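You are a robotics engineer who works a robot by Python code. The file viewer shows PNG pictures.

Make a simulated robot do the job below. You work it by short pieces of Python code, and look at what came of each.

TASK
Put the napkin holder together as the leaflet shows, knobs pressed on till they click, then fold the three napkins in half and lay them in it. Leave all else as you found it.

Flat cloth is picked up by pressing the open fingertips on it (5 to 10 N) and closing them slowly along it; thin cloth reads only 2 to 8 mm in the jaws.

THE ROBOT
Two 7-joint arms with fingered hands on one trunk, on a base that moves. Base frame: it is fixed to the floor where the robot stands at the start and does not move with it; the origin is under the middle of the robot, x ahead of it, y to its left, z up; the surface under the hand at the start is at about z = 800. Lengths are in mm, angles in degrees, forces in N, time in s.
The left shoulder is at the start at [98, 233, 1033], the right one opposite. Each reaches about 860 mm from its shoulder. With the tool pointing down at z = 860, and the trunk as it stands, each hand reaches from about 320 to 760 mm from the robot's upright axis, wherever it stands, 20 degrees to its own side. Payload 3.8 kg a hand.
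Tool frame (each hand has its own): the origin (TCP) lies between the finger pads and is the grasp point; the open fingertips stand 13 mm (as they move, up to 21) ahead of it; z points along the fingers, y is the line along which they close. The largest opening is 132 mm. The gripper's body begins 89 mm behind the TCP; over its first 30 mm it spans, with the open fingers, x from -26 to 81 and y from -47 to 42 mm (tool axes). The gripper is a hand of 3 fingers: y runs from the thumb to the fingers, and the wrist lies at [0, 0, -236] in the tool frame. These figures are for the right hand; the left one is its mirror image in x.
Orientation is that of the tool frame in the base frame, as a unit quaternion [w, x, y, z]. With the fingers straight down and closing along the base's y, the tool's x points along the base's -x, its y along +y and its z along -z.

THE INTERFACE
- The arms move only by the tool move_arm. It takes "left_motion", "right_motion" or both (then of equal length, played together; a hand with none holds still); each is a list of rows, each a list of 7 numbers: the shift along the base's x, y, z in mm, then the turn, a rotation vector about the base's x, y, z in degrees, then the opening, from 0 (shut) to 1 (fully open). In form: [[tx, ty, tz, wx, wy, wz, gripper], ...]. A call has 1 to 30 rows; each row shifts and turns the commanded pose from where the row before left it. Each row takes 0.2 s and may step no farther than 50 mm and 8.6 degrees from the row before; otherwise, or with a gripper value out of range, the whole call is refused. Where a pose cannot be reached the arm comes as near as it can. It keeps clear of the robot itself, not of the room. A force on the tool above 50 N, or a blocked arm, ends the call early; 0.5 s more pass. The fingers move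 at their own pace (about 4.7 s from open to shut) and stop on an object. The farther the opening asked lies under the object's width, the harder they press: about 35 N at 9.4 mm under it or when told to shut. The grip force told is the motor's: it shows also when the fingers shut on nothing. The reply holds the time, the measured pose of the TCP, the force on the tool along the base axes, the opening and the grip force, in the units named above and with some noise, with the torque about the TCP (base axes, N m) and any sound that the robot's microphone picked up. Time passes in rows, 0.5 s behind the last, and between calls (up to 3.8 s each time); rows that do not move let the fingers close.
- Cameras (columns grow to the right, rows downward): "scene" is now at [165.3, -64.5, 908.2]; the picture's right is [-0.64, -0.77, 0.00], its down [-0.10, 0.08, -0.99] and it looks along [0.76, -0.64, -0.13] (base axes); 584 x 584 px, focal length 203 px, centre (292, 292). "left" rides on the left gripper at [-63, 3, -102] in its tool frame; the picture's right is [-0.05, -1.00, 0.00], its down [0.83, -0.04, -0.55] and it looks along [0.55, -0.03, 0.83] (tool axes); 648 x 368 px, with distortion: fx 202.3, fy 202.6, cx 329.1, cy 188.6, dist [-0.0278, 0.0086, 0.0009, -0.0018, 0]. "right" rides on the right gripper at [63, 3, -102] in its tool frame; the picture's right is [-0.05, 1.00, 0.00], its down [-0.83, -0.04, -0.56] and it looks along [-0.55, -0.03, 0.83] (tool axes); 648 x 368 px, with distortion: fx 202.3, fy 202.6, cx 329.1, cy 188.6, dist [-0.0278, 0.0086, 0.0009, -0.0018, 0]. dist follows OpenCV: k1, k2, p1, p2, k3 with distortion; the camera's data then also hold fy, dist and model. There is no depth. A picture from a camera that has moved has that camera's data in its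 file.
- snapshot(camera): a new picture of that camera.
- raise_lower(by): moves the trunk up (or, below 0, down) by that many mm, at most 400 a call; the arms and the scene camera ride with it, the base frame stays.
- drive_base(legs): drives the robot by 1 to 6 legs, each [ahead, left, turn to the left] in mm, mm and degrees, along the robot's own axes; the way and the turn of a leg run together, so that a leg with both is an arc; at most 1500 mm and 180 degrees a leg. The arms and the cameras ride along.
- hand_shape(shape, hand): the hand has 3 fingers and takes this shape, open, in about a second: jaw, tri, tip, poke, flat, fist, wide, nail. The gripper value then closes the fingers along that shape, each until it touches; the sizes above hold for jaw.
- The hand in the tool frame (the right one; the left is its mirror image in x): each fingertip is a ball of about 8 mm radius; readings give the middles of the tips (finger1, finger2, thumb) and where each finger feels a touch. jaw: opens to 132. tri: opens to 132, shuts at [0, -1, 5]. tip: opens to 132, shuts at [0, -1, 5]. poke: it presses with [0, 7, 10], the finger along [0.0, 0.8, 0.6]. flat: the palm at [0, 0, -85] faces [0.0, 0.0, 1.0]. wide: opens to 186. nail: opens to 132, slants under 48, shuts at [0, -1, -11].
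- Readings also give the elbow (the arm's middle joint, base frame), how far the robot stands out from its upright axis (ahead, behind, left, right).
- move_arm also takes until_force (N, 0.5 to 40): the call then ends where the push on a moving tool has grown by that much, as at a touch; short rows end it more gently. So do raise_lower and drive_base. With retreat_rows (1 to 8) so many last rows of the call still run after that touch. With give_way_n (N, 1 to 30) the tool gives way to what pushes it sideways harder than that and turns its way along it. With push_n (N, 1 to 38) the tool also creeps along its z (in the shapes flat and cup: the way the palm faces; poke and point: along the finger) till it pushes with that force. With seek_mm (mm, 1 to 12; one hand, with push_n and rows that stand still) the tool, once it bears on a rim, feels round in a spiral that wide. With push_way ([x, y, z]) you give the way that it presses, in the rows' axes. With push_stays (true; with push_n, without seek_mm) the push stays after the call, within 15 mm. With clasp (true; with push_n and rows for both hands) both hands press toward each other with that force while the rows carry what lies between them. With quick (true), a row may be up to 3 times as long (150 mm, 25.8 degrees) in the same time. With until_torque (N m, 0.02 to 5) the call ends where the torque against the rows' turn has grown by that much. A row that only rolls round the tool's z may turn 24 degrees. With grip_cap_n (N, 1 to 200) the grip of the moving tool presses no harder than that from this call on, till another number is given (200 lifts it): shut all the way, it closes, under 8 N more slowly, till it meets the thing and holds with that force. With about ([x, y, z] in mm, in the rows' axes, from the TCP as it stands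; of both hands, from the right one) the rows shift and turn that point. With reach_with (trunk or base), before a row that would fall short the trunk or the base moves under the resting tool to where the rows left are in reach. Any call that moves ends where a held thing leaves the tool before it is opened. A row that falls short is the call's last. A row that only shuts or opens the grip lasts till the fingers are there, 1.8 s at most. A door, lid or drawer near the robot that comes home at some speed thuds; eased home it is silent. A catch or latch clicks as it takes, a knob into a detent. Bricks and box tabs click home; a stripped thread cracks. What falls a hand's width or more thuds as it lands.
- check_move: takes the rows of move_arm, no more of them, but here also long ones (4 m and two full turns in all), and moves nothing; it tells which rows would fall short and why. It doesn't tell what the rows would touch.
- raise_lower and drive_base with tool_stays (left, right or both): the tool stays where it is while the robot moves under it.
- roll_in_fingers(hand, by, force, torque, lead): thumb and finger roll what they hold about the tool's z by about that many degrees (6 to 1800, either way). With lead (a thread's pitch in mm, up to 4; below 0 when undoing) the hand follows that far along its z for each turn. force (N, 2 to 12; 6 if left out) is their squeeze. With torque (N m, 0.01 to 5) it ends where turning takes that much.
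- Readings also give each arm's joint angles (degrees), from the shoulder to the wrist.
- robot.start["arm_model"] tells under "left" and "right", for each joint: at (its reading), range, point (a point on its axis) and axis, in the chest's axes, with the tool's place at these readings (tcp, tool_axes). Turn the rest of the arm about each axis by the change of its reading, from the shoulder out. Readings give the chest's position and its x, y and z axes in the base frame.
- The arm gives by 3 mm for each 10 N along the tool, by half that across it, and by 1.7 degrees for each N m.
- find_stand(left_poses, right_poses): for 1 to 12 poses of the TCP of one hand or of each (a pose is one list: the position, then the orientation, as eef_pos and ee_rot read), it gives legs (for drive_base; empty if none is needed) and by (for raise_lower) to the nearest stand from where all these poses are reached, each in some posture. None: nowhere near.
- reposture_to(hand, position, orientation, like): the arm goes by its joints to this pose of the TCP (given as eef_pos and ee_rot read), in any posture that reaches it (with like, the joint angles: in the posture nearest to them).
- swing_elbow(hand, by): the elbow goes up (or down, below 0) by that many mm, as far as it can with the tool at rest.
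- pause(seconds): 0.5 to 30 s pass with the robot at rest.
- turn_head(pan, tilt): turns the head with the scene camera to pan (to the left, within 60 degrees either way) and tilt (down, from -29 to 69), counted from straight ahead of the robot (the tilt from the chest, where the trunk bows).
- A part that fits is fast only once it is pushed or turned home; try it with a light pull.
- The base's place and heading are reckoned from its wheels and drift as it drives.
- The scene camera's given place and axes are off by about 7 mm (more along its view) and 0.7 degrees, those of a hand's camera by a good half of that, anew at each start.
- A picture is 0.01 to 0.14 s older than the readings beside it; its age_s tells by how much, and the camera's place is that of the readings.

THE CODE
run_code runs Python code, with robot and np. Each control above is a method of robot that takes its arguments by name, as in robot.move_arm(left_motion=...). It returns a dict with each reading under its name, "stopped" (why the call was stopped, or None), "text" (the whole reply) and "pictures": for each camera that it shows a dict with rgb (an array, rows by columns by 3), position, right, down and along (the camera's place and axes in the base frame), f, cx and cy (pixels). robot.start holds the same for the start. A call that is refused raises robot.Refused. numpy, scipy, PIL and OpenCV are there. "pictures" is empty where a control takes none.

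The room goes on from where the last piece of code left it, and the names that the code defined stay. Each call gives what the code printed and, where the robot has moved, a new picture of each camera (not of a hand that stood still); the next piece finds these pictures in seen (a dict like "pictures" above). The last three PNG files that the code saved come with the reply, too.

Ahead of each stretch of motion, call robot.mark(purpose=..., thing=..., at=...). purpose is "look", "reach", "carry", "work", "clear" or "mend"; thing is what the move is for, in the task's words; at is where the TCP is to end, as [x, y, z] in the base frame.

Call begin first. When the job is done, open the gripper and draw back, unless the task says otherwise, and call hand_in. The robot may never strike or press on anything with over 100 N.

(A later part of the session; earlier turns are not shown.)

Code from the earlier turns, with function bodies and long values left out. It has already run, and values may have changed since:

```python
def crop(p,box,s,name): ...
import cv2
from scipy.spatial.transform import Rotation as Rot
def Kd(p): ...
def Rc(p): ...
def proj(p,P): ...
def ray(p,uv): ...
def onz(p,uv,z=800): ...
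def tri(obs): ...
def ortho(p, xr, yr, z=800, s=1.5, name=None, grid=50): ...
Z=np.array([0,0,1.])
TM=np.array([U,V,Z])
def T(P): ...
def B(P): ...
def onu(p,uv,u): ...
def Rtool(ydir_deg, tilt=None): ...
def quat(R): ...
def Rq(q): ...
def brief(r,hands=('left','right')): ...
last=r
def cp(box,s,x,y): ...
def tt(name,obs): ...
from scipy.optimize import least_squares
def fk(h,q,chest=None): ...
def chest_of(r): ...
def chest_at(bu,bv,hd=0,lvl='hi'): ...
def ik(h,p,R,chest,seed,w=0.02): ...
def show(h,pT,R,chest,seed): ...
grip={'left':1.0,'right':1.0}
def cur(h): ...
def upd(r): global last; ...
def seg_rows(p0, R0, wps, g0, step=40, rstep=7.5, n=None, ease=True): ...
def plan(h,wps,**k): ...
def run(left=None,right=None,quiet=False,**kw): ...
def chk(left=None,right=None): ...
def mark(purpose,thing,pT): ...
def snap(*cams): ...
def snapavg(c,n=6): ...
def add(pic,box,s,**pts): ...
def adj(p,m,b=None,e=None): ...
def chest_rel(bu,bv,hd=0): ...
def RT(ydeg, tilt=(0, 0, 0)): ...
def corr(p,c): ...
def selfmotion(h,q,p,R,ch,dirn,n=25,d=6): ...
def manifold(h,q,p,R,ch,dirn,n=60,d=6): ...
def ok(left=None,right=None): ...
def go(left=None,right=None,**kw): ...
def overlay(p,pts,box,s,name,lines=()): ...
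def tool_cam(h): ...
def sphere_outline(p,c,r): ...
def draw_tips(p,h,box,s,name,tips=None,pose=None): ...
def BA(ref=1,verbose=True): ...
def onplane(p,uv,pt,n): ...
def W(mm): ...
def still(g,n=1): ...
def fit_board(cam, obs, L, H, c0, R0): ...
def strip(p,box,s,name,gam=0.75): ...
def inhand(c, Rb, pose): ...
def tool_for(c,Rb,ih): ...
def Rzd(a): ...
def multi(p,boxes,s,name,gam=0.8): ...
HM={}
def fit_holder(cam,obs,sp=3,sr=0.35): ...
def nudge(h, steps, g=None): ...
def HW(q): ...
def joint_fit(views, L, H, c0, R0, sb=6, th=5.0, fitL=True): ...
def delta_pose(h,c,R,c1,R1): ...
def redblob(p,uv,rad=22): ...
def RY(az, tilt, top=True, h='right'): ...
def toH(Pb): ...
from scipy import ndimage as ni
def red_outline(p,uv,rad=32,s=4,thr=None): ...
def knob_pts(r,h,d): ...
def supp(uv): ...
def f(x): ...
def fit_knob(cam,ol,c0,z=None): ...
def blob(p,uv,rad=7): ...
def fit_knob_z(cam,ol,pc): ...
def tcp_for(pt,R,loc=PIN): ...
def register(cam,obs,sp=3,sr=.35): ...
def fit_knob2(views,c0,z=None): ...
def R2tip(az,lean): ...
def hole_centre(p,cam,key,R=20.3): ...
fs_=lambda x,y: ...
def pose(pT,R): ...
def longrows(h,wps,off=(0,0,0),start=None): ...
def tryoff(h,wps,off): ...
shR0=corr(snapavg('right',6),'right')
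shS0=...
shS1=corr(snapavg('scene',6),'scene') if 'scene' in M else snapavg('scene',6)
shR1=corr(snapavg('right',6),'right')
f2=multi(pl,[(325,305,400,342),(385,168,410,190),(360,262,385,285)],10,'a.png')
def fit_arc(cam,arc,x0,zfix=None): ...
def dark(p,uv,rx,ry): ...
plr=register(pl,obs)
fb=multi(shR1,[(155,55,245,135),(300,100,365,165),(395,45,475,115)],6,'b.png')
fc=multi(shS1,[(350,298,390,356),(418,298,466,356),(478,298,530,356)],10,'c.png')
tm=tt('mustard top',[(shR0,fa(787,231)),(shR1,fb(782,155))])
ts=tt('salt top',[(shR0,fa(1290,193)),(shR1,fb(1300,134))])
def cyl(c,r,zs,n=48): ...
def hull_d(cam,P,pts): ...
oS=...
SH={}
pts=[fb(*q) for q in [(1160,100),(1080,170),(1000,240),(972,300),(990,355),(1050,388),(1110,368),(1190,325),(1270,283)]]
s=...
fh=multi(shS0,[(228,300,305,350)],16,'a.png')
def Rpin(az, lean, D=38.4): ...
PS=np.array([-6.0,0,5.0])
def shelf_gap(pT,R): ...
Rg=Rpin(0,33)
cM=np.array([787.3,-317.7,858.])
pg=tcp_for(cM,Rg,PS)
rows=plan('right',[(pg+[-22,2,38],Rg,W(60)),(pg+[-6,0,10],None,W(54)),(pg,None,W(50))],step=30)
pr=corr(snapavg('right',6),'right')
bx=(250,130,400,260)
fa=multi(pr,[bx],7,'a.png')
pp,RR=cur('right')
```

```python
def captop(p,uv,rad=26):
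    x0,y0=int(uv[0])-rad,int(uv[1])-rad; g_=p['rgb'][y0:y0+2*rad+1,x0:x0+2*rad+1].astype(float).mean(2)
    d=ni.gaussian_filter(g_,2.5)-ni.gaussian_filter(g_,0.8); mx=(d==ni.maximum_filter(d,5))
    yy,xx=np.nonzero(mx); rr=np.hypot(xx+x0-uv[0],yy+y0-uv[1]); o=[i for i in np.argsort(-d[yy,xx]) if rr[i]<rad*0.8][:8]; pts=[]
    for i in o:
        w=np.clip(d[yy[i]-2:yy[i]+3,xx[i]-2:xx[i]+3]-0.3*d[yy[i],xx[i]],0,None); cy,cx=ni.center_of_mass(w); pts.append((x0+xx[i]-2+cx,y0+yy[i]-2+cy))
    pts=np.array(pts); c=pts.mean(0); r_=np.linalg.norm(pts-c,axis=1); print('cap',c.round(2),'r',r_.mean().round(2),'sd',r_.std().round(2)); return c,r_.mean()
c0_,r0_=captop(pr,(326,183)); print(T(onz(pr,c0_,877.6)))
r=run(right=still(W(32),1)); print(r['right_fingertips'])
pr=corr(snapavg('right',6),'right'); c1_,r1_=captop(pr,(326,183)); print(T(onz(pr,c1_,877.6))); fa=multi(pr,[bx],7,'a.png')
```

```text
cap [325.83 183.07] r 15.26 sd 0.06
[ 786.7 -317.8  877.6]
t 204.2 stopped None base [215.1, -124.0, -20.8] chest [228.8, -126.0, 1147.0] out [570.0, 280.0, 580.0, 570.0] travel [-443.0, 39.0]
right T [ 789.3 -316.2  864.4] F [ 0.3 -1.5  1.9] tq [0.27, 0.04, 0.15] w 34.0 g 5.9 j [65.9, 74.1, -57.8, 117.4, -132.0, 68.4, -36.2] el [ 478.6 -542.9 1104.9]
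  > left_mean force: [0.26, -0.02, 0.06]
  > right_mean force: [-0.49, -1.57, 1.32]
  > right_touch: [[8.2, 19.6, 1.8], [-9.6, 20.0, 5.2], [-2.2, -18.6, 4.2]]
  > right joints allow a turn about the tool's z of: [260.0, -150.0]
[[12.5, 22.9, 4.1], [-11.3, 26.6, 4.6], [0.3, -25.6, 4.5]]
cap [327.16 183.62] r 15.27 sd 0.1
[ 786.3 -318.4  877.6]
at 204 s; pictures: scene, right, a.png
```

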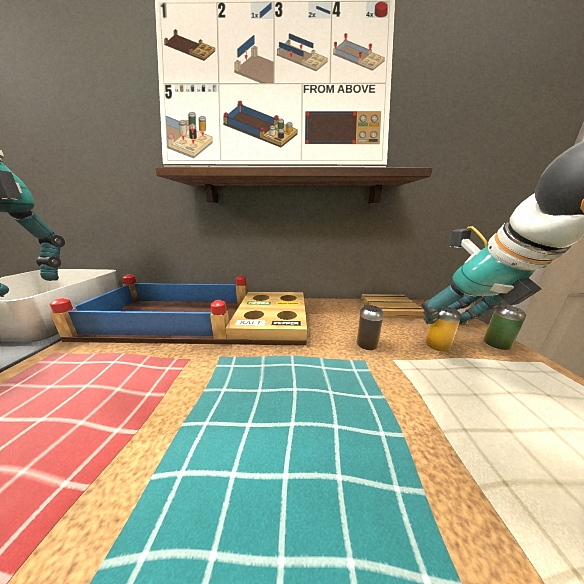

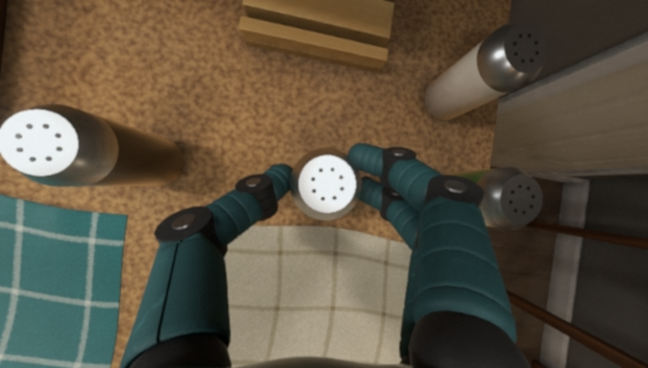

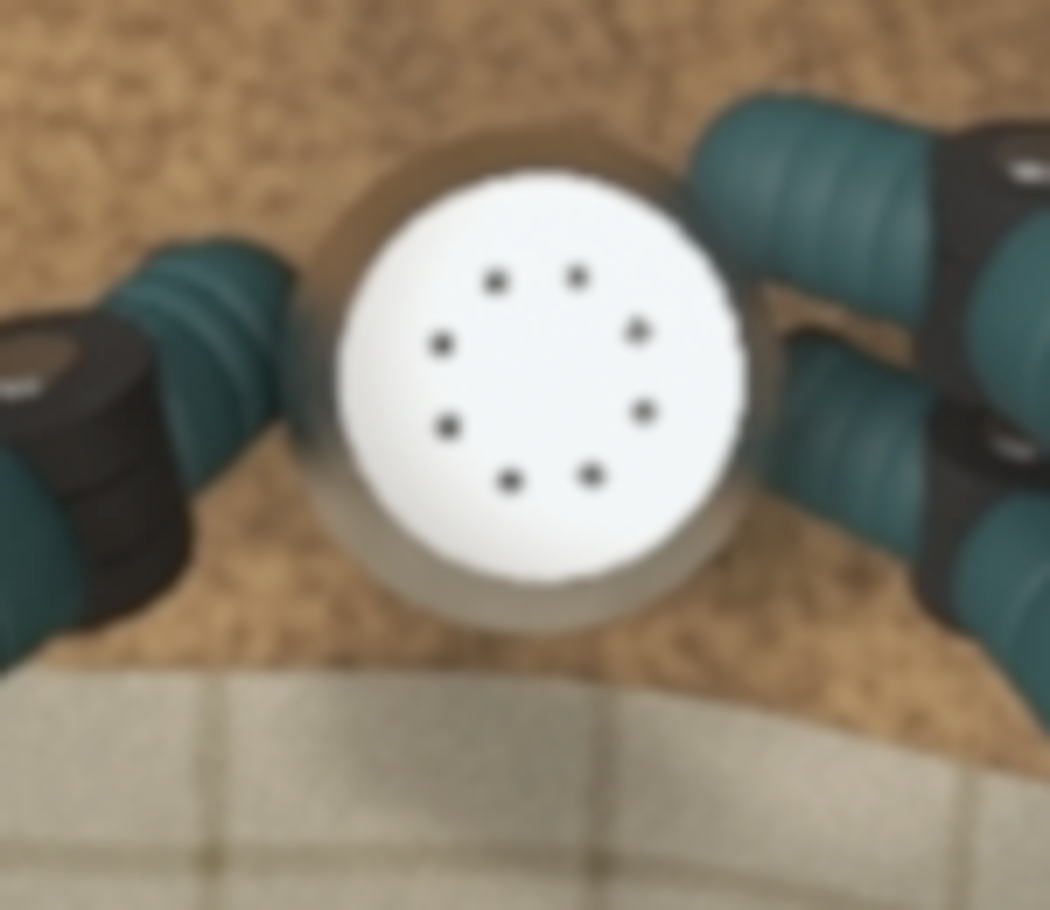

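```python
pp,RR=cur('right'); SL=RR.T@(B([786.4,-318.2,801])-pp); SA=RR.T@Z; print(SL,SA)
mark('carry','mustard shaker',tcp_for([934.5,-29.6,811],Rpin(15,33),SL))
r=run(right=nudge('right',[(0,0,6),(0,0,12)])+still(grip['right'],0)); print(r['right_fingertips'])
pr=corr(snapavg('right',6),'right'); c1_,r1_=captop(pr,(326,183))
ps=corr(snapavg('scene',6),'scene'); fs=multi(ps,[(405,275,480,355)],11,'a.png')
```

```text
[-36.28378258  -7.69501718  51.54076453] [ 0.52766767  0.14527352 -0.83693634]
t 205.1 stopped None base [215.1, -124.0, -20.8] chest [228.9, -126.1, 1147.0] out [570.0, 280.0, 580.0, 570.0] travel [-443.0, 39.0]
right T [ 788.9 -315.8  882.6] F [-0.  -1.7  0. ] tq [0.25, 0.01, 0.15] w 32.9 g 4.0 j [67.4, 75.2, -56.7, 118.4, -129.6, 69.9, -36.8] el [ 479.1 -543.9 1113.8]
  > right_touch: [[7.6, 17.9, 2.3], [-9.5, 20.2, 6.0], [-1.5, -19.0, 3.4]]
  > right joints allow a turn about the tool's z of: [260.0, -150.0]
[[12.2, 24.1, 3.9], [-12.4, 26.4, 5.9], [0.5, -26.4, 4.1]]
cap [326.54 183.73] r 15.16 sd 0.09
at 205 s; pictures: scene, right, a.png
```

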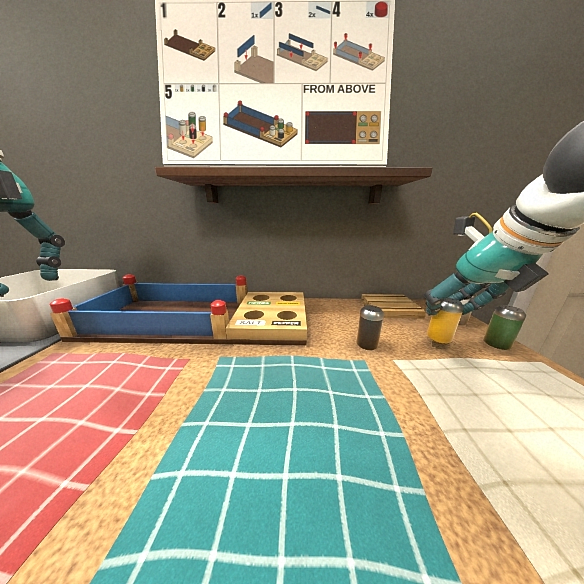

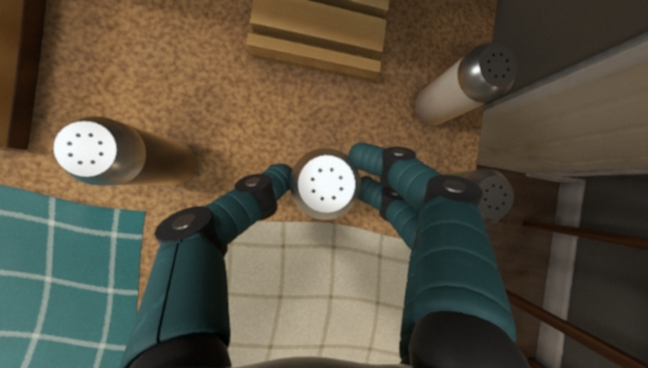

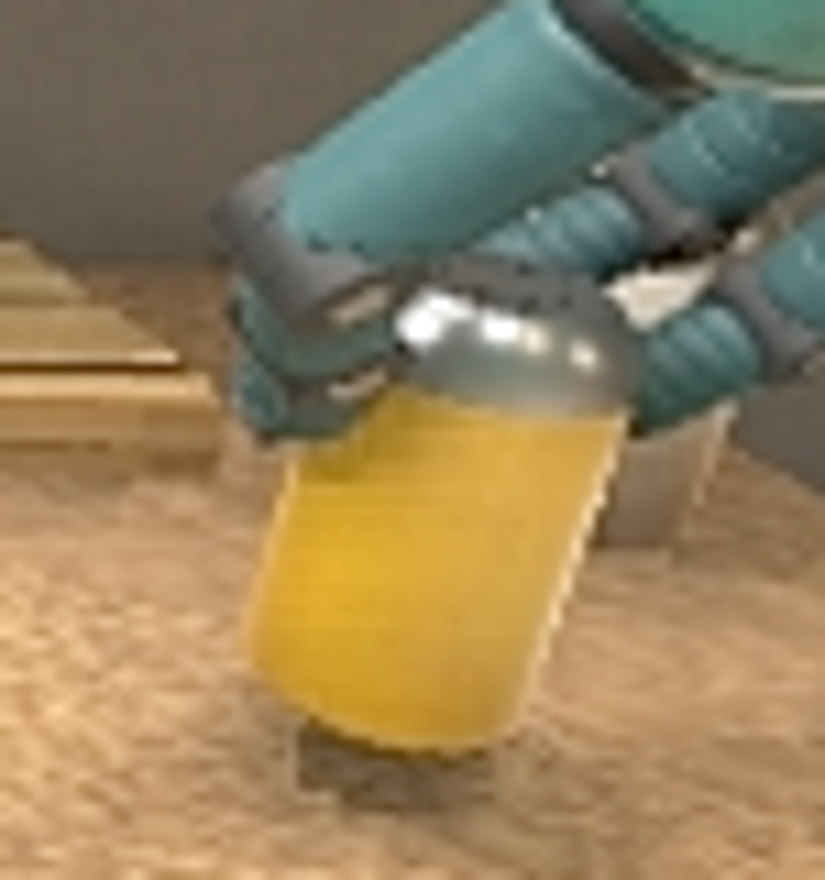

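```python
Rh=Rpin(15,33)
pH=tcp_for([934.5,-29.6,846],Rh,SL); print(pH,shelf_gap(pH,Rh))
rows=plan('right',[(tcp_for([795,-310,845],Rg,SL),Rg,W(29)),(tcp_for([870,-200,850],Rpin(7,33),SL),Rpin(7,33),None),(tcp_for([925,-85,848],Rh,SL),Rh,None),(pH,None,None)],step=32)
r=go(right=rows); print(r['right_fingertips'])
pr=corr(snapavg('right',6),'right'); c1_,r1_=captop(pr,(326,183))
ps=corr(snapavg('scene',8),'scene'); fs=multi(ps,[(245,245,325,335)],11,'a.png')
crop(pr,(0,0,648,368),2,'b.png')
```

```text
[937.02011834 -27.22367399 909.40487879] 19.8
t 207.9 stopped None base [215.1, -124.0, -20.8] chest [229.0, -126.1, 1147.0] out [720.0, 280.0, 580.0, 320.0] travel [-443.0, 39.0]
right T [937.7 -27.6 909. ] F [-0.7 -1.8 -0.2] tq [0.21, -0.1, 0.14] w 32.5 g 13.1 j [94.1, 25.3, -63.6, 63.8, -126.6, 69.2, -56.9] el [ 621.2 -284.1 1102. ]
  > right_touch: [[8.0, 18.2, 1.9], [-9.7, 21.2, 5.7], [-2.0, -18.7, 4.4]]
  > right joints allow a turn about the tool's z of: [250.0, -120.0]
[[12.4, 23.0, 3.9], [-12.4, 26.4, 5.9], [0.1, -24.1, 3.8]]
cap [327.38 185.55] r 15.2 sd 0.07
at 208 s; pictures: scene, right, a.png, b.png
```

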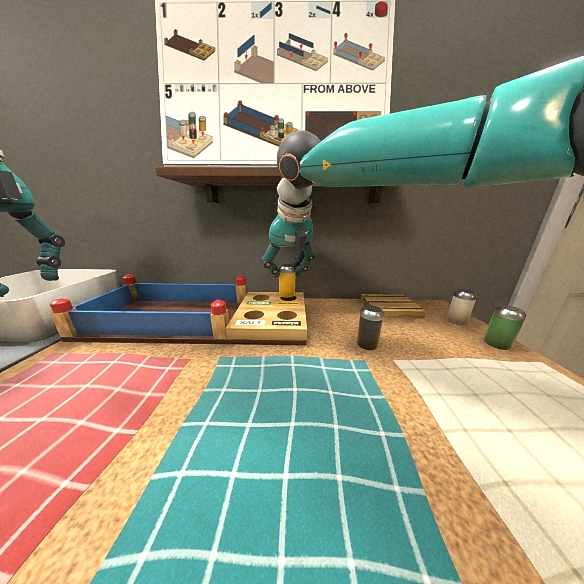

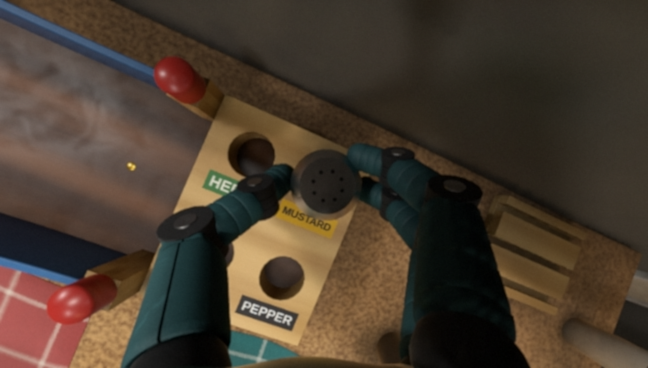

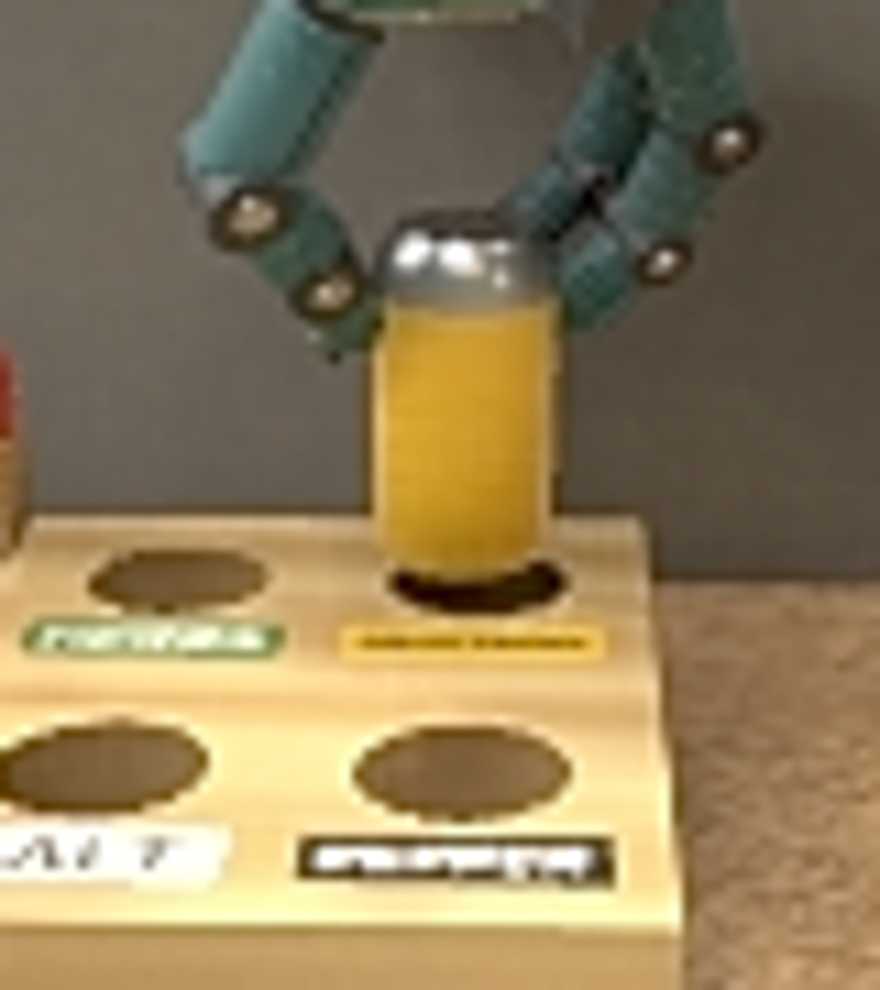

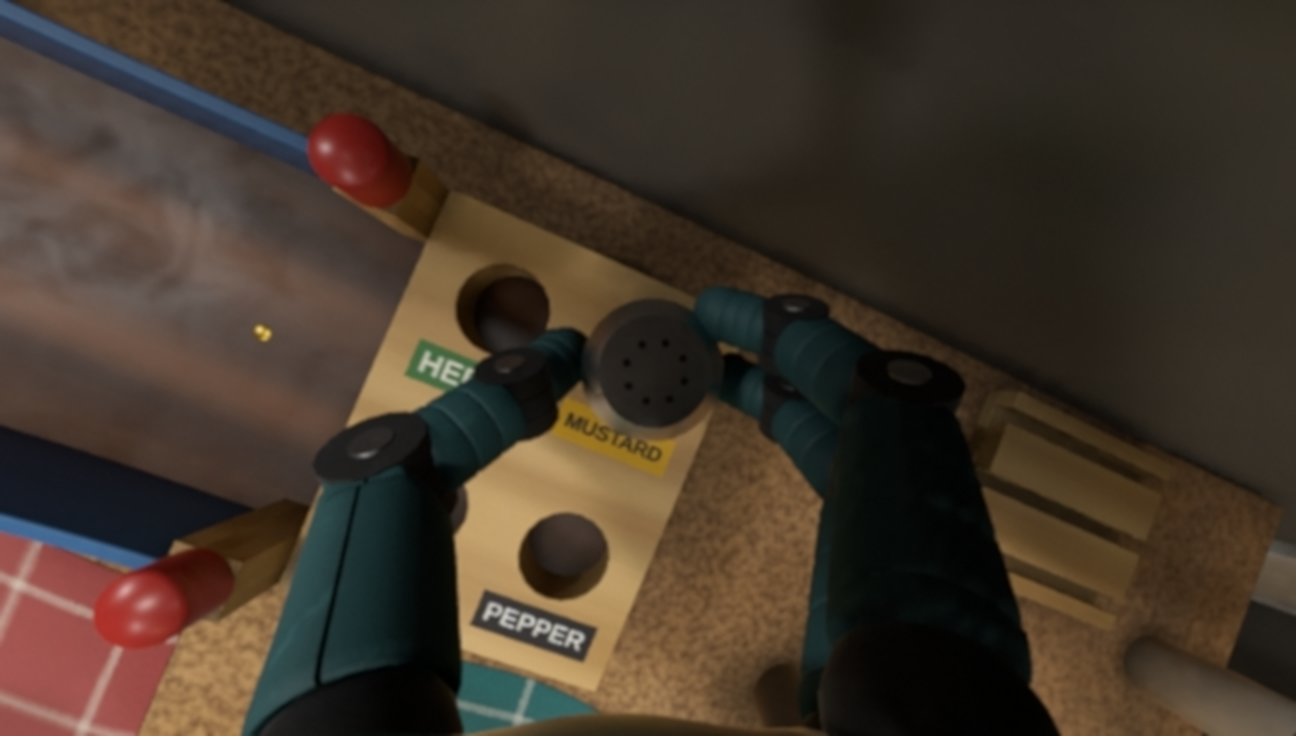

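```python
pl=corr(snapavg('left',10),'left'); print(proj(pl,B([934.5,-29.6,846])),proj(pl,B([934.5,-29.6,920])))
fl=multi(pl,[(370,260,470,340)],10,'a.png')
fr=multi(pr,[(220,122,285,182),(252,250,312,305),(118,155,146,180),(285,325,312,352)],9,'b.png',gam=.6)
```

```text
[419.38979984 314.61227327] [434.2982597  358.98827707]
at 208 s; pictures: a.png, b.png
```

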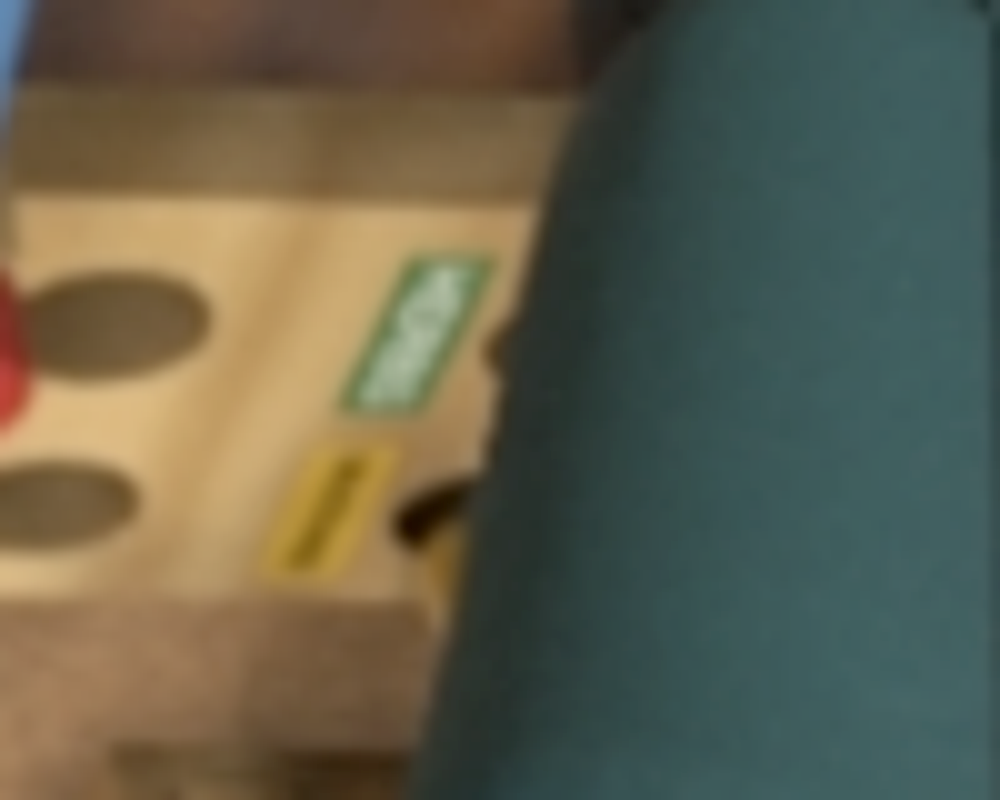

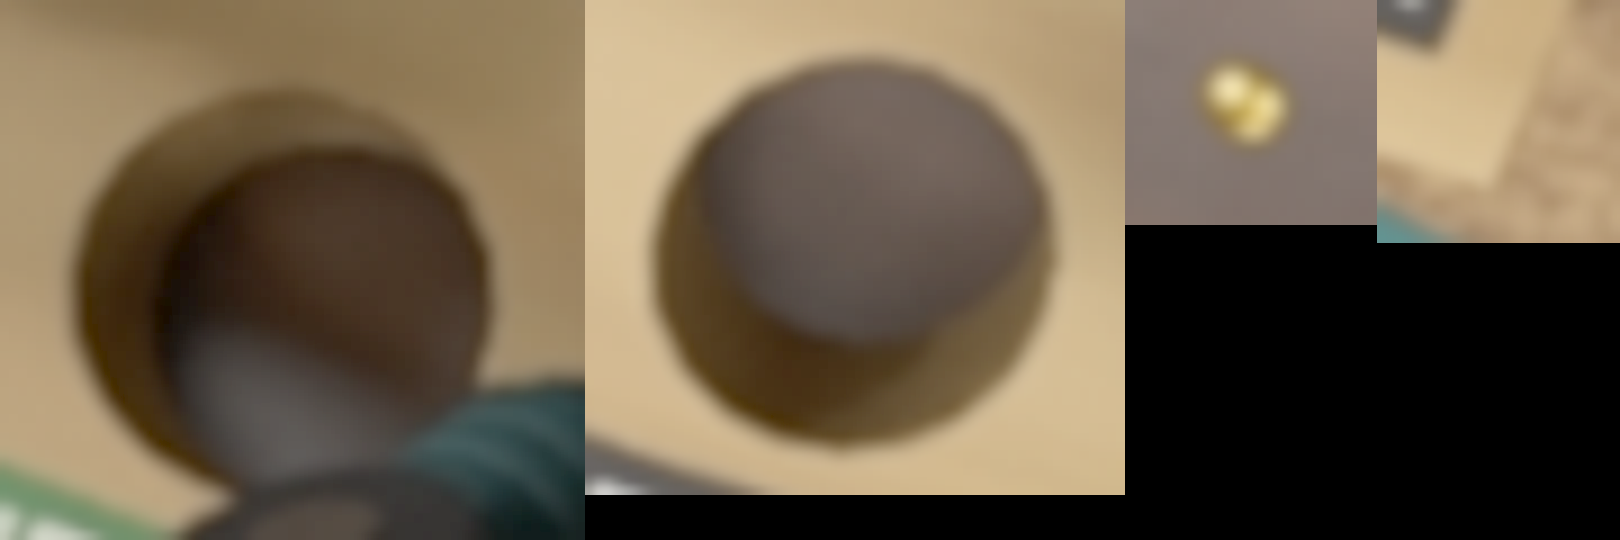

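```python
HC={k:HW(HM['h'+k]) for k in 'SPHM'}; HR=20.9
def reg_holes(cam,rims,sp=3,sr=.35,quiet=False):
    def f(x):
        cm=adj(cam,np.zeros(6),None,x)
        return np.r_[np.concatenate([hull_d(cm,cyl(HC[k],HR,[836.2],96),pts) for k,pts in rims.items()])/.25,x[:3]/sp,x[3:]/sr]
    s=least_squares(f,np.zeros(6),loss='soft_l1',f_scale=2,jac=lambda x:numj(f,x,[.2,.2,.2,.03,.03,.03]))
    if not quiet: print('reg',T(s.x[:3]),s.x[3:].round(2),(s.fun[:-6]*.25).round(1))
    return adj(cam,np.zeros(6),None,s.x)
def numj(f,x,h):
    return np.array([(f(x+np.eye(len(x))[i]*h[i])-f(x-np.eye(len(x))[i]*h[i]))/(2*h[i]) for i in range(len(x))]).T
def shk(x,top=60):
    P=cyl([0,0],[18.2,19.2,19.2],[0,1,top],64); R=Rot.from_rotvec(np.radians([x[3],x[4],0])).as_matrix(); return P@R.T+x[:3]
def shtop(x): return Rot.from_rotvec(np.radians([x[3],x[4],0])).as_matrix()@np.array([0,0,76.6])+x[:3]
def fit_shk(views,cap,x0,z0):
    def f(x):
        r_=[hull_d(c,shk(x),pts)/sg for c,pts,sg in views]
        if cap: r_.append((proj(cap[0],B(shtop(x)))-cap[1])/.5)
        return np.r_[np.concatenate(r_),(x[2]-z0)/.8,x[3:]/4]
    s=least_squares(f,np.r_[x0,0,0],loss='soft_l1',f_scale=2,jac=lambda x:numj(f,x,[.2]*5)); 
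    print('foot',s.x[:3].round(1),'tilt',s.x[3:].round(1),'top',shtop(s.x).round(1),'sd',np.sqrt(np.diag(np.linalg.inv(s.jac.T@s.jac))).round(1),s.fun.round(1)); return s.x
prr=reg_holes(pr,{'H':[fr(*q) for q in [(73,290),(130,155),(285,88),(440,165),(493,300),(130,430),(220,487)]],'P':[fr(*q) for q in [(652,260),(715,120),(865,55),(1000,115),(1058,250),(990,390),(845,450),(705,390)]]})
psr=reg_holes(ps,{'H':[fs(*q) for q in [(87,586),(180,549),(270,577),(170,612)]],'P':[fs(*q) for q in [(352,772),(462,725),(573,772),(462,820)]],'M':[fs(*q) for q in [(388,583),(478,615),(568,582)]],'S':[fs(*q) for q in [(210,762),(120,723),(80,814)]]})
plr=reg_holes(pl,{'S':[fl(*q) for q in [(212,320),(120,270),(95,381),(180,285),(175,360)]],'P':[fl(*q) for q in [(140,502),(60,460),(40,549)]],'H':[fl(483,355)],'M':[fl(*q) for q in [(392,522),(420,495),(465,480)]]})
pp,RR=cur('right'); ft=T(pp+RR@SL); dz=T(prr['position']-pr['position']); print(ft,dz)
vs=[(psr,[fs(*q) for q in [(378,330),(376,430),(376,540),(410,572),(465,582),(520,572),(551,540),(554,430),(556,330)]],.3),(plr,[fl(*q) for q in [(420,550),(440,528),(465,514),(432,600)]],.3)]
x=fit_shk(vs,(prr,c1_),ft,ft[2]+dz[2]-0.5); print('need',(HC['M']-x[:3]).round(1))
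```

```text
reg [-1.8  2.8 -1. ] [0.46 0.04 0.13] [ 0.1  0.1 -0.3  0.5  0.5  0.5  0.6  0.2  0.6  0.2  0.6  0.   0.3 -0.1
  0.2]
reg [-0.3  0.8  0.3] [-0.03 -0.02 -0.07] [ 0.1  0.1 -0.   0.2  0.   0.3 -0.2  0.  -0.1  0.3  0.2  0.   0.4  0.3]
reg [ 1.7 -0.2 -1.8] [0.19 0.85 0.17] [-0.2  0.2  0.6  0.3  0.5  0.1  0.3  0.5 -0.   0.2  0.1  0.3]
[935.1 -30.1 845.6] [-1.8  2.8 -1. ]
foot [936.5 -25.6 843.5] tilt [ 1.1 -3.2] top [932.2 -27.2 919.9] sd [0.7 0.5 0.4 0.5 0.5] [-0.4 -0.9 -0.9  0.8  0.5  0.6 -1.4 -1.2 -0.8 -0.7 -0.4 -1.1  0.8  0.
  0.  -0.8  0.3 -0.8]
need [-2.  -3.9 -7.2]
at 208 s; pictures: none, as the robot has not moved
```

```python
rows=nudge('right',[(-1.4,-3.8,-2.5),(0,0,-4),(0,0,-6),(0,0,-10),(0,0,-8),(0,0,-4)])
r=run(right=rows,until_force=3.5); print(r['right_fingertips'])
pr=corr(snapavg('right',4),'right'); c1_,r1_=captop(pr,(327,185))
ps=corr(snapavg('scene',6),'scene'); fs=multi(ps,[(245,245,325,335)],11,'a.png')
```

```text
t 210.4 stopped stopped in row 6 (right hand): the force on the tool changed by as much as was asked; the commanded pose now lies on the row's line, as far along as the tool got base [215.1, -124.0, -20.8] chest [228.8, -126.0, 1147.0] out [720.0, 280.0, 580.0, 320.0] travel [-443.0, 39.0]
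right T [936.2 -31.1 877.5] F [ 0.7 -1.6  2.4] tq [0.22, 0.07, 0.14] w 32.5 g 12.8 j [91.5, 24.9, -65.0, 63.4, -128.4, 66.3, -56.1] el [ 617.6 -286.4 1085.1]
  > right_touch: [[8.8, 17.2, 2.1], [-10.4, 21.1, 6.0], [-1.9, -18.0, 3.5]]
  > right joints allow a turn about the tool's z of: [250.0, -120.0]
  > stopped in row 6 (right hand): the force on the tool changed by as much as was asked; the commanded pose now lies on the row's line, as far along as the tool got
[[12.4, 23.0, 3.9], [-12.4, 26.4, 5.9], [0.1, -24.1, 3.8]]
cap [327.48 185.18] r 15.21 sd 0.08
at 210 s; pictures: scene, right, a.png
```

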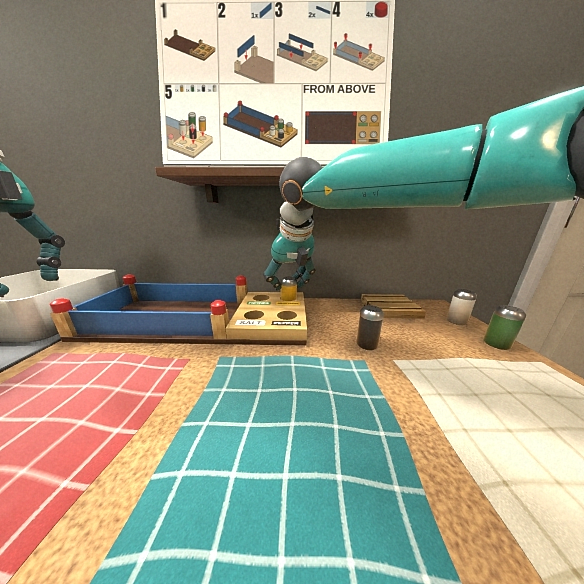

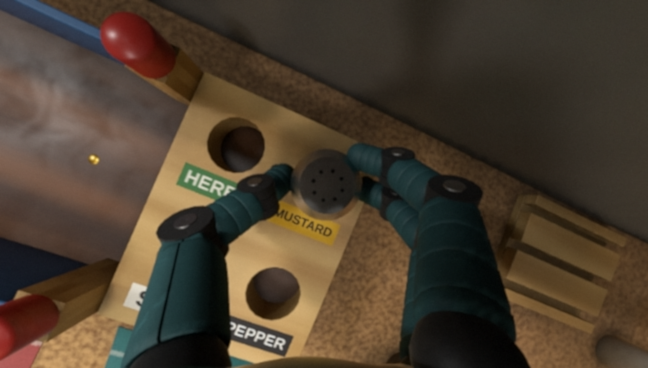

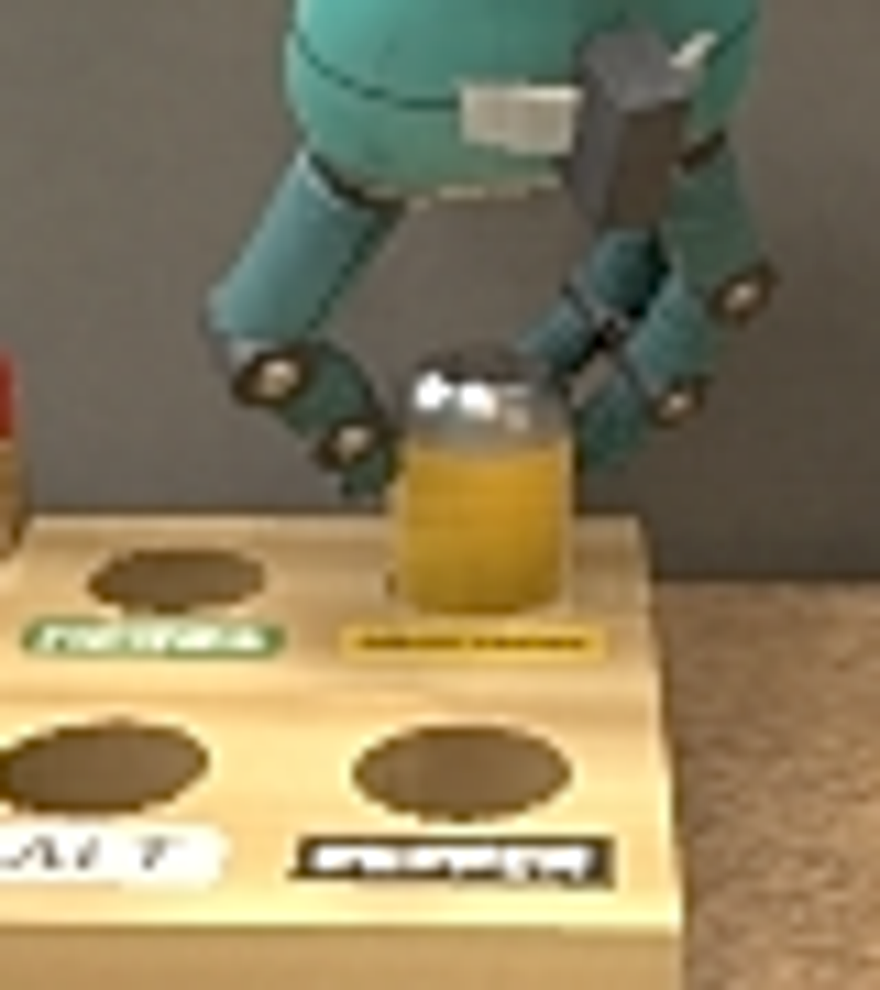

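```python
def on_toolx(p,h,uv,x):
    pp,RR=cur(h); o=RR.T@(p['position']-pp); d=RR.T@ray(p,uv)[0]; return (o+d*(x-o[0])/d[0]).round(1)
fz=multi(pr,[(150,130,500,260)],4,'a.png',gam=.5)
for nm,uv,x in (('f1 DIP',(399,155),21.5),('f1 PIP',(455,186),22.5),('th DIP',(256,182),11),('th PIP',(186,224),12)):
    print(nm,on_toolx(pr,'right',uv,x))
psr=reg_holes(ps,{'H':[fs(*q) for q in [(87,586),(180,549),(270,577),(170,612)]],'P':[fs(*q) for q in [(352,772),(462,725),(573,772),(462,820)]],'S':[fs(*q) for q in [(210,762),(120,723),(80,814)]]},quiet=True)
pp,RR=cur('right'); off=B([-1.8,2.8,-1.0])
for nm,uv,x in (('f2 DIP',fs(678,403),-21.5),('f2 PIP',fs(745,293),-22.5),('th DIP',fs(352,440),-11),('th PIP',fs(272,378),-12)):
    o=RR.T@(psr['position']-pp-off); d=RR.T@ray(psr,uv)[0]; print(nm,(o+d*(x-o[0])/d[0]).round(1))
```

```text
f1 DIP [ 21.5  37.  -18.8]
f1 PIP [ 22.5  47.4 -47.1]
th DIP [ 11.  -30.5 -20.2]
th PIP [ 12.  -47.1 -49.6]
f2 DIP [-21.5  37.9 -14.5]
f2 PIP [-22.5  46.8 -47.8]
th DIP [-11.  -35.1 -18.6]
th PIP [-12.  -54.1 -46.7]
at 210 s; pictures: a.png
```

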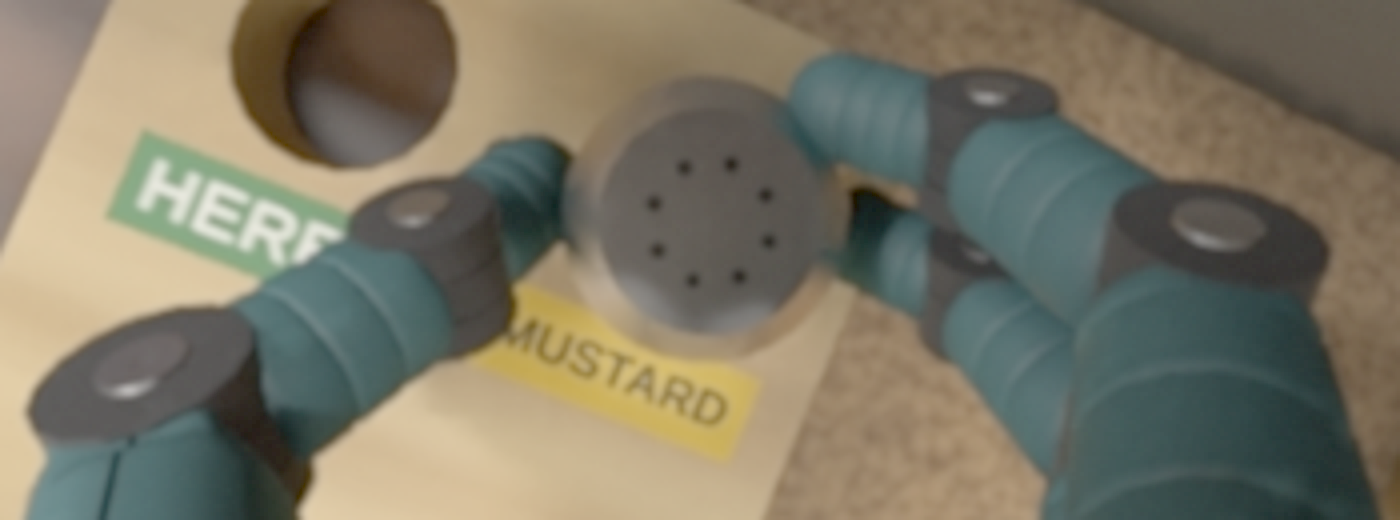

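```python
def hand_pts(h,half,mirror=False):
    o=half-25; S=[]
    for x in (12,-12):
        ch=[((x,25+o,5),8),((x,37.5+.85*o,-16.5),9.5),((x,47+.55*o,-47.5),11),((x,33,-92),12)]
        S.append(ch)
    S.append([((0,-25-o,4),8.5),((0,-33-.85*o,-19),11),((0,-51-.55*o,-48),12.5),((0,-33,-92),13)])
    P=[];Rr=[]
    for ch in S:
        for (a,ra),(b,rb) in zip(ch[:-1],ch[1:]):
            for t in np.linspace(0,1,7): P.append(np.array(a)*(1-t)+np.array(b)*t); Rr.append(ra*(1-t)+rb*t)
    return np.array(P),np.array(Rr)
def cyl_d(P,c,r,top):
    dr=np.hypot(P[:,0]-c[0],P[:,1]-c[1])-r; dz=P[:,2]-top
    return np.where((dr>0)&(dz>0),np.hypot(dr,dz),np.maximum(dr,dz))
def shaker_d(P,c,z0): return np.minimum(cyl_d(P,c,19.6,z0+68),cyl_d(P,c,16.5,z0+77))
def gaps(pT,R,half,obs):
    P,Rr=hand_pts('right',half); Pw=np.array(pT)+P@(TM@R).T
    return {k:round(float((f(Pw)-Rr).min()),1) for k,f in obs.items()}
OB={'must':lambda P:shaker_d(P,HC['M'],811),'BR':lambda P:np.minimum(cyl_d(P,(963,92.5),12.5,881),cyl_d(P,(963,92.5),17,863))}
for lean in (33,38):
  for az in (-15,0,10,20,30,40,50):
    R=Rpin(az,lean); p=tcp_for([934.9,39.9,868],R,PS)
    print(lean,az,gaps(p,R,26,OB),gaps(p,R,31,OB),'shelf',shelf_gap(p+[0,0,35],R))
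```

```text
33 -15 {'must': 12.6, 'BR': 9.5} {'must': 8.9, 'BR': 5.4} shelf 16.6
33 0 {'must': 6.5, 'BR': 13.3} {'must': 2.7, 'BR': 10.7} shelf 20.9
33 10 {'must': 3.5, 'BR': 17.0} {'must': 0.2, 'BR': 15.5} shelf 20.6
33 20 {'must': 2.7, 'BR': 21.2} {'must': 0.1, 'BR': 20.7} shelf 17.8
33 30 {'must': 4.3, 'BR': 25.7} {'must': 3.1, 'BR': 26.2} shelf 12.2
33 40 {'must': 8.0, 'BR': 30.3} {'must': 7.7, 'BR': 31.6} shelf 3.9
33 50 {'must': 13.3, 'BR': 31.3} {'must': 14.0, 'BR': 34.0} shelf -7.5
38 -15 {'must': 13.3, 'BR': 9.5} {'must': 9.6, 'BR': 5.4} shelf 33.0
38 0 {'must': 6.6, 'BR': 13.3} {'must': 2.9, 'BR': 10.7} shelf 37.3
38 10 {'must': 3.2, 'BR': 17.0} {'must': -0.3, 'BR': 15.4} shelf 36.8
38 20 {'must': 1.5, 'BR': 21.2} {'must': -1.4, 'BR': 20.7} shelf 33.8
38 30 {'must': 2.0, 'BR': 25.7} {'must': 0.9, 'BR': 26.1} shelf 27.8
38 40 {'must': 5.3, 'BR': 30.3} {'must': 4.9, 'BR': 31.6} shelf 18.7
38 50 {'must': 9.9, 'BR': 32.3} {'must': 10.7, 'BR': 35.1} shelf 6.1
at 210 s; pictures: none, as the robot has not moved
```

```python
ch=chest_of(last); q=np.array(last['right_joint angles'])
for az,lean in ((-8,33),(-8,37),(-4,37),(40,36)):
    R=Rpin(az,lean); p=tcp_for([936,37,904],R,PS); show('right',p.round(),R,ch,q); print('   ',tryoff('right',[(p,R),(p-[0,0,36],None)],(0,0,0))[:160].replace('\n',' | '))
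for az,lean in ((-8,37),(40,36),(0,36)):
    R=Rpin(az,lean); p=tcp_for([792,-436,858],R,PS); show('right',p.round(),R,ch,[66,80,-58,117,-132,65,-36])
```

```text
right [938.  38. 911.] err 0.0 [ 104.    3.  -66.   32. -131.   73.  -39.] elbow [ 598. -147. 1122.] wrist [ 811.   62. 1109.]
    every row is in reach | right fingertips at the last pose, as now bent (base frame): [[897.0, -317.0, 881.0], [877.0, -316.0, 867.0], [902.0, -271.0, 869.0]]
right [938.  38. 911.] err 0.0 [ 102.    5.  -67.   40. -136.   74.  -33.] elbow [ 603. -162. 1114.] wrist [ 798.   64. 1100.]
    every row is in reach | right fingertips at the last pose, as now bent (base frame): [[896.0, -317.0, 882.0], [877.0, -316.0, 867.0], [902.0, -271.0, 869.0]]
right [938.  38. 911.] err 0.0 [ 101.    8.  -67.   45. -136.   73.  -36.] elbow [ 608. -177. 1111.] wrist [ 797.   54. 1100.]
    every row is in reach | right fingertips at the last pose, as now bent (base frame): [[898.0, -316.0, 882.0], [879.0, -317.0, 867.0], [900.0, -270.0, 869.0]]
right [936.  39. 911.] err 0.0 [  94.   21.  -61.   57. -116.   58.  -87.] elbow [ 620. -262. 1095.] wrist [ 825.  -45. 1102.]
    every row is in reach | right fingertips at the last pose, as now bent (base frame): [[912.0, -304.0, 882.0], [898.0, -318.0, 867.0], [882.0, -269.0, 869.0]]
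right [ 794. -435.  865.] err 0.0 [  60.   87.  -58.  113. -132.   54.  -35.] elbow [ 423. -576. 1144.] wrist [ 654. -409. 1054.]
right [ 792. -434.  865.] err 0.0 [  38.   82.  -28.   94.  -83.   49. -130.] elbow [ 393. -584. 1099.] wrist [ 681. -518. 1056.]
right [ 794. -435.  865.] err 0.0 [  60.   90.  -59.  111. -126.   47.  -47.] elbow [ 416. -579. 1154.] wrist [ 655. -428. 1056.]
at 210 s; pictures: scene
```

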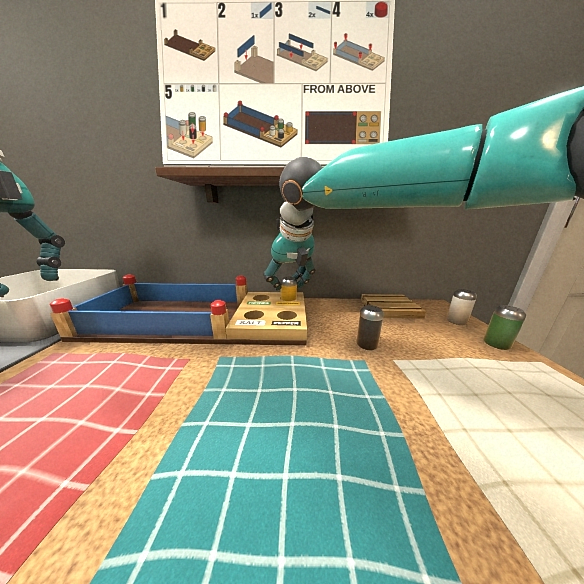

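```python
mark('clear','mustard shaker',[915,-40,915])
r=run(right=still(W(50),1),quiet=True)
Rg=Rpin(-6,35); cH=np.array([792.2,-436.2,858.]); pg=tcp_for(cH,Rg,PS)
p0=T(cur('right')[0])
rows=plan('right',[(p0+[-5,-1,18],Rh,W(52)),(p0+[-22,-8,38],Rpin(13,34),W(60))],step=22)
r=go(right=rows,quiet=True)
mark('reach','herbs shaker',pg)
rows=plan('right',[([860,-190,922],Rpin(6,35),W(60)),([800,-370,920],Rg,W(60)),(pg+[-10,4,36],Rg,W(58)),(pg+[-3,0,12],None,W(54))],step=46)
r=go(right=rows)
pr=corr(snapavg('right',6),'right'); c0_,r0_=captop(pr,proj(pr,B([*cH[:2],877.6]))); print(T(onz(pr,c0_,877.6)))
```

```text
t 215.4 stopped None base [215.2, -124.0, -20.8] chest [229.0, -126.1, 1147.0] out [570.0, 280.0, 580.0, 610.0] travel [-443.0, 39.0]
right T [ 790.8 -435.1  877. ] F [-0.2 -1.7  1.7] tq [0.29, 0.04, 0.15] w 54.5 g 0.0 j [59.0, 88.4, -54.8, 112.9, -126.1, 55.0, -41.1] el [ 419.2 -578.1 1148.9]
  > right joints allow a turn about the tool's z of: [270.0, -140.0]
cap [324.99 176.6 ] r 13.77 sd 0.09
[ 791.8 -437.1  877.6]
at 215 s; pictures: scene, right
```

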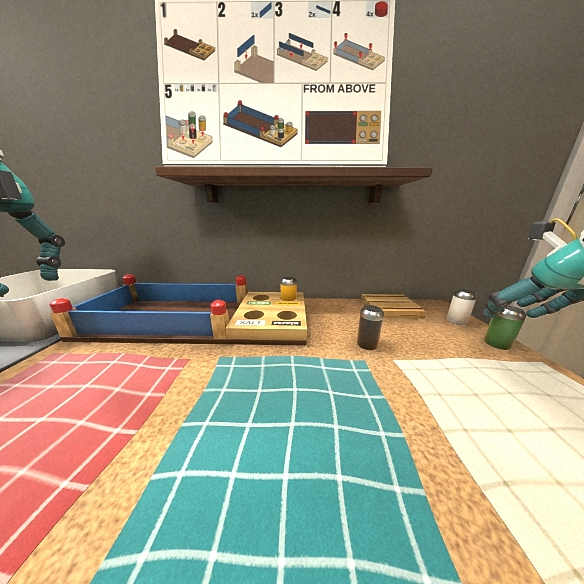

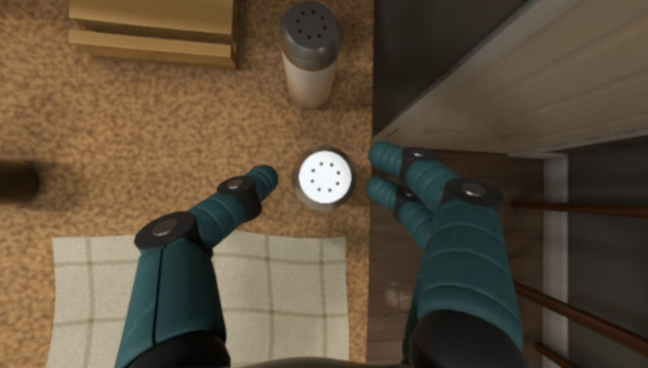

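```python
cH=np.array([791.8,-437.1,858.5]); pg=tcp_for(cH+[0.8,-0.4,0],Rg,PS)
rows=plan('right',[(pg,Rg,W(46))],n=2)+still(W(29.5),1)
r=go(right=rows); print(r['right_fingertips'])
pr=corr(snapavg('right',6),'right'); c1_,r1_=captop(pr,(326,183)); tp=T(onz(pr,c1_,877.6)); print(tp)
pp,RR=cur('right'); SL=RR.T@(B([cH[0],cH[1],801])-pp); print(SL)
```

```text
t 217.2 stopped None base [215.1, -124.0, -20.8] chest [228.9, -126.1, 1146.9] out [580.0, 280.0, 580.0, 610.0] travel [-443.0, 39.0]
right T [ 795.2 -435.7  865.5] F [-0.2 -1.6  1.3] tq [0.25, 0.02, 0.15] w 33.1 g 16.4 j [58.4, 87.0, -55.3, 111.2, -127.0, 53.9, -41.9] el [ 423.1 -576.8 1141.9]
  > right_touch: [[10.1, 18.2, 2.8], [-11.2, 21.6, 4.2], [-0.9, -18.4, 3.8]]
  > right joints allow a turn about the tool's z of: [270.0, -140.0]
[[12.2, 22.5, 5.4], [-12.5, 26.6, 5.5], [-0.1, -23.8, 2.9]]
cap [328.39 184.76] r 15.29 sd 0.09
[ 791.  -438.5  877.6]
[-38.7696974   -7.83359314  51.08320003]
at 217 s; pictures: scene, right
```

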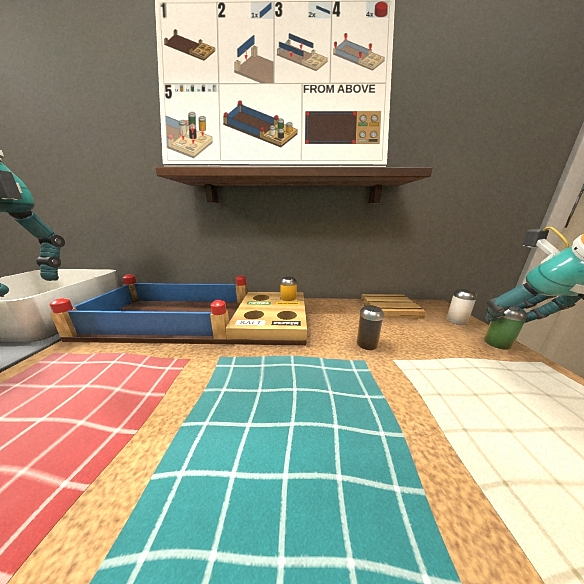

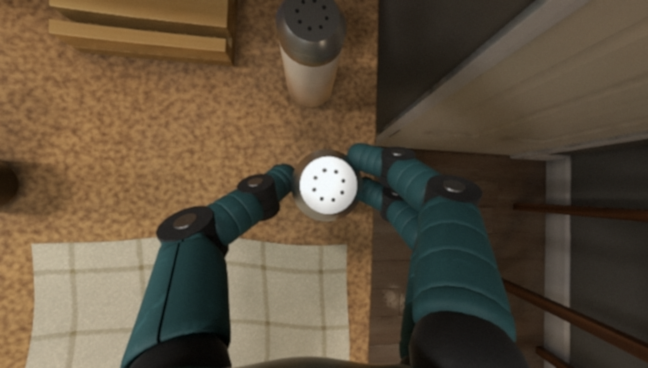

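```python
tf=lambda p:tcp_for(p,Rg,SL)
mark('carry','herbs shaker',tf([934.9,39.9,811]))
rows=plan('right',[(tf([793,-436,822]),Rg,None),(tf([808,-390,848]),None,None),(tf([853,-250,852]),None,None),(tf([866,-60,852]),None,None),(tf([882,10,851]),None,None),(tf([912,33,848]),None,None),(tf([934,36.5,846]),None,None)],step=34)
print(len(rows),shelf_gap(tf([934,36.5,846]),Rg))
r=go(right=rows); print(r['right_fingertips'])
pr=corr(snapavg('right',6),'right'); c1_,r1_=captop(pr,(328,185))
ps=corr(snapavg('scene',8),'scene'); fs=multi(ps,[(225,245,310,335)],11,'a.png')
pl=corr(snapavg('left',10),'left'); fl=multi(pl,[(365,265,440,340)],11,'b.png')
crop(pr,(0,0,648,368),2,'c.png')
```

```text
18 26.2
t 221.3 stopped None base [215.1, -124.0, -20.8] chest [228.6, -126.1, 1147.5] out [710.0, 280.0, 580.0, 320.0] travel [-443.0, 39.0]
right T [936.4  39.  911. ] F [-0.1 -1.5  0.3] tq [0.26, 0.04, 0.15] w 32.5 g 11.7 j [101.9, 5.0, -65.4, 39.1, -134.6, 74.1, -37.2] el [ 602.6 -162.7 1115. ]
  > right_touch: [[8.4, 18.3, 1.6], [-10.8, 20.4, 5.0], [-0.9, -17.7, 4.8]]
  > right joints allow a turn about the tool's z of: [220.0, -140.0]
[[12.2, 23.2, 4.4], [-12.5, 26.6, 5.5], [-0.3, -24.2, 4.7]]
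cap [327.81 184.87] r 15.22 sd 0.07
at 221 s; pictures: scene, right, a.png, b.png, c.png
```

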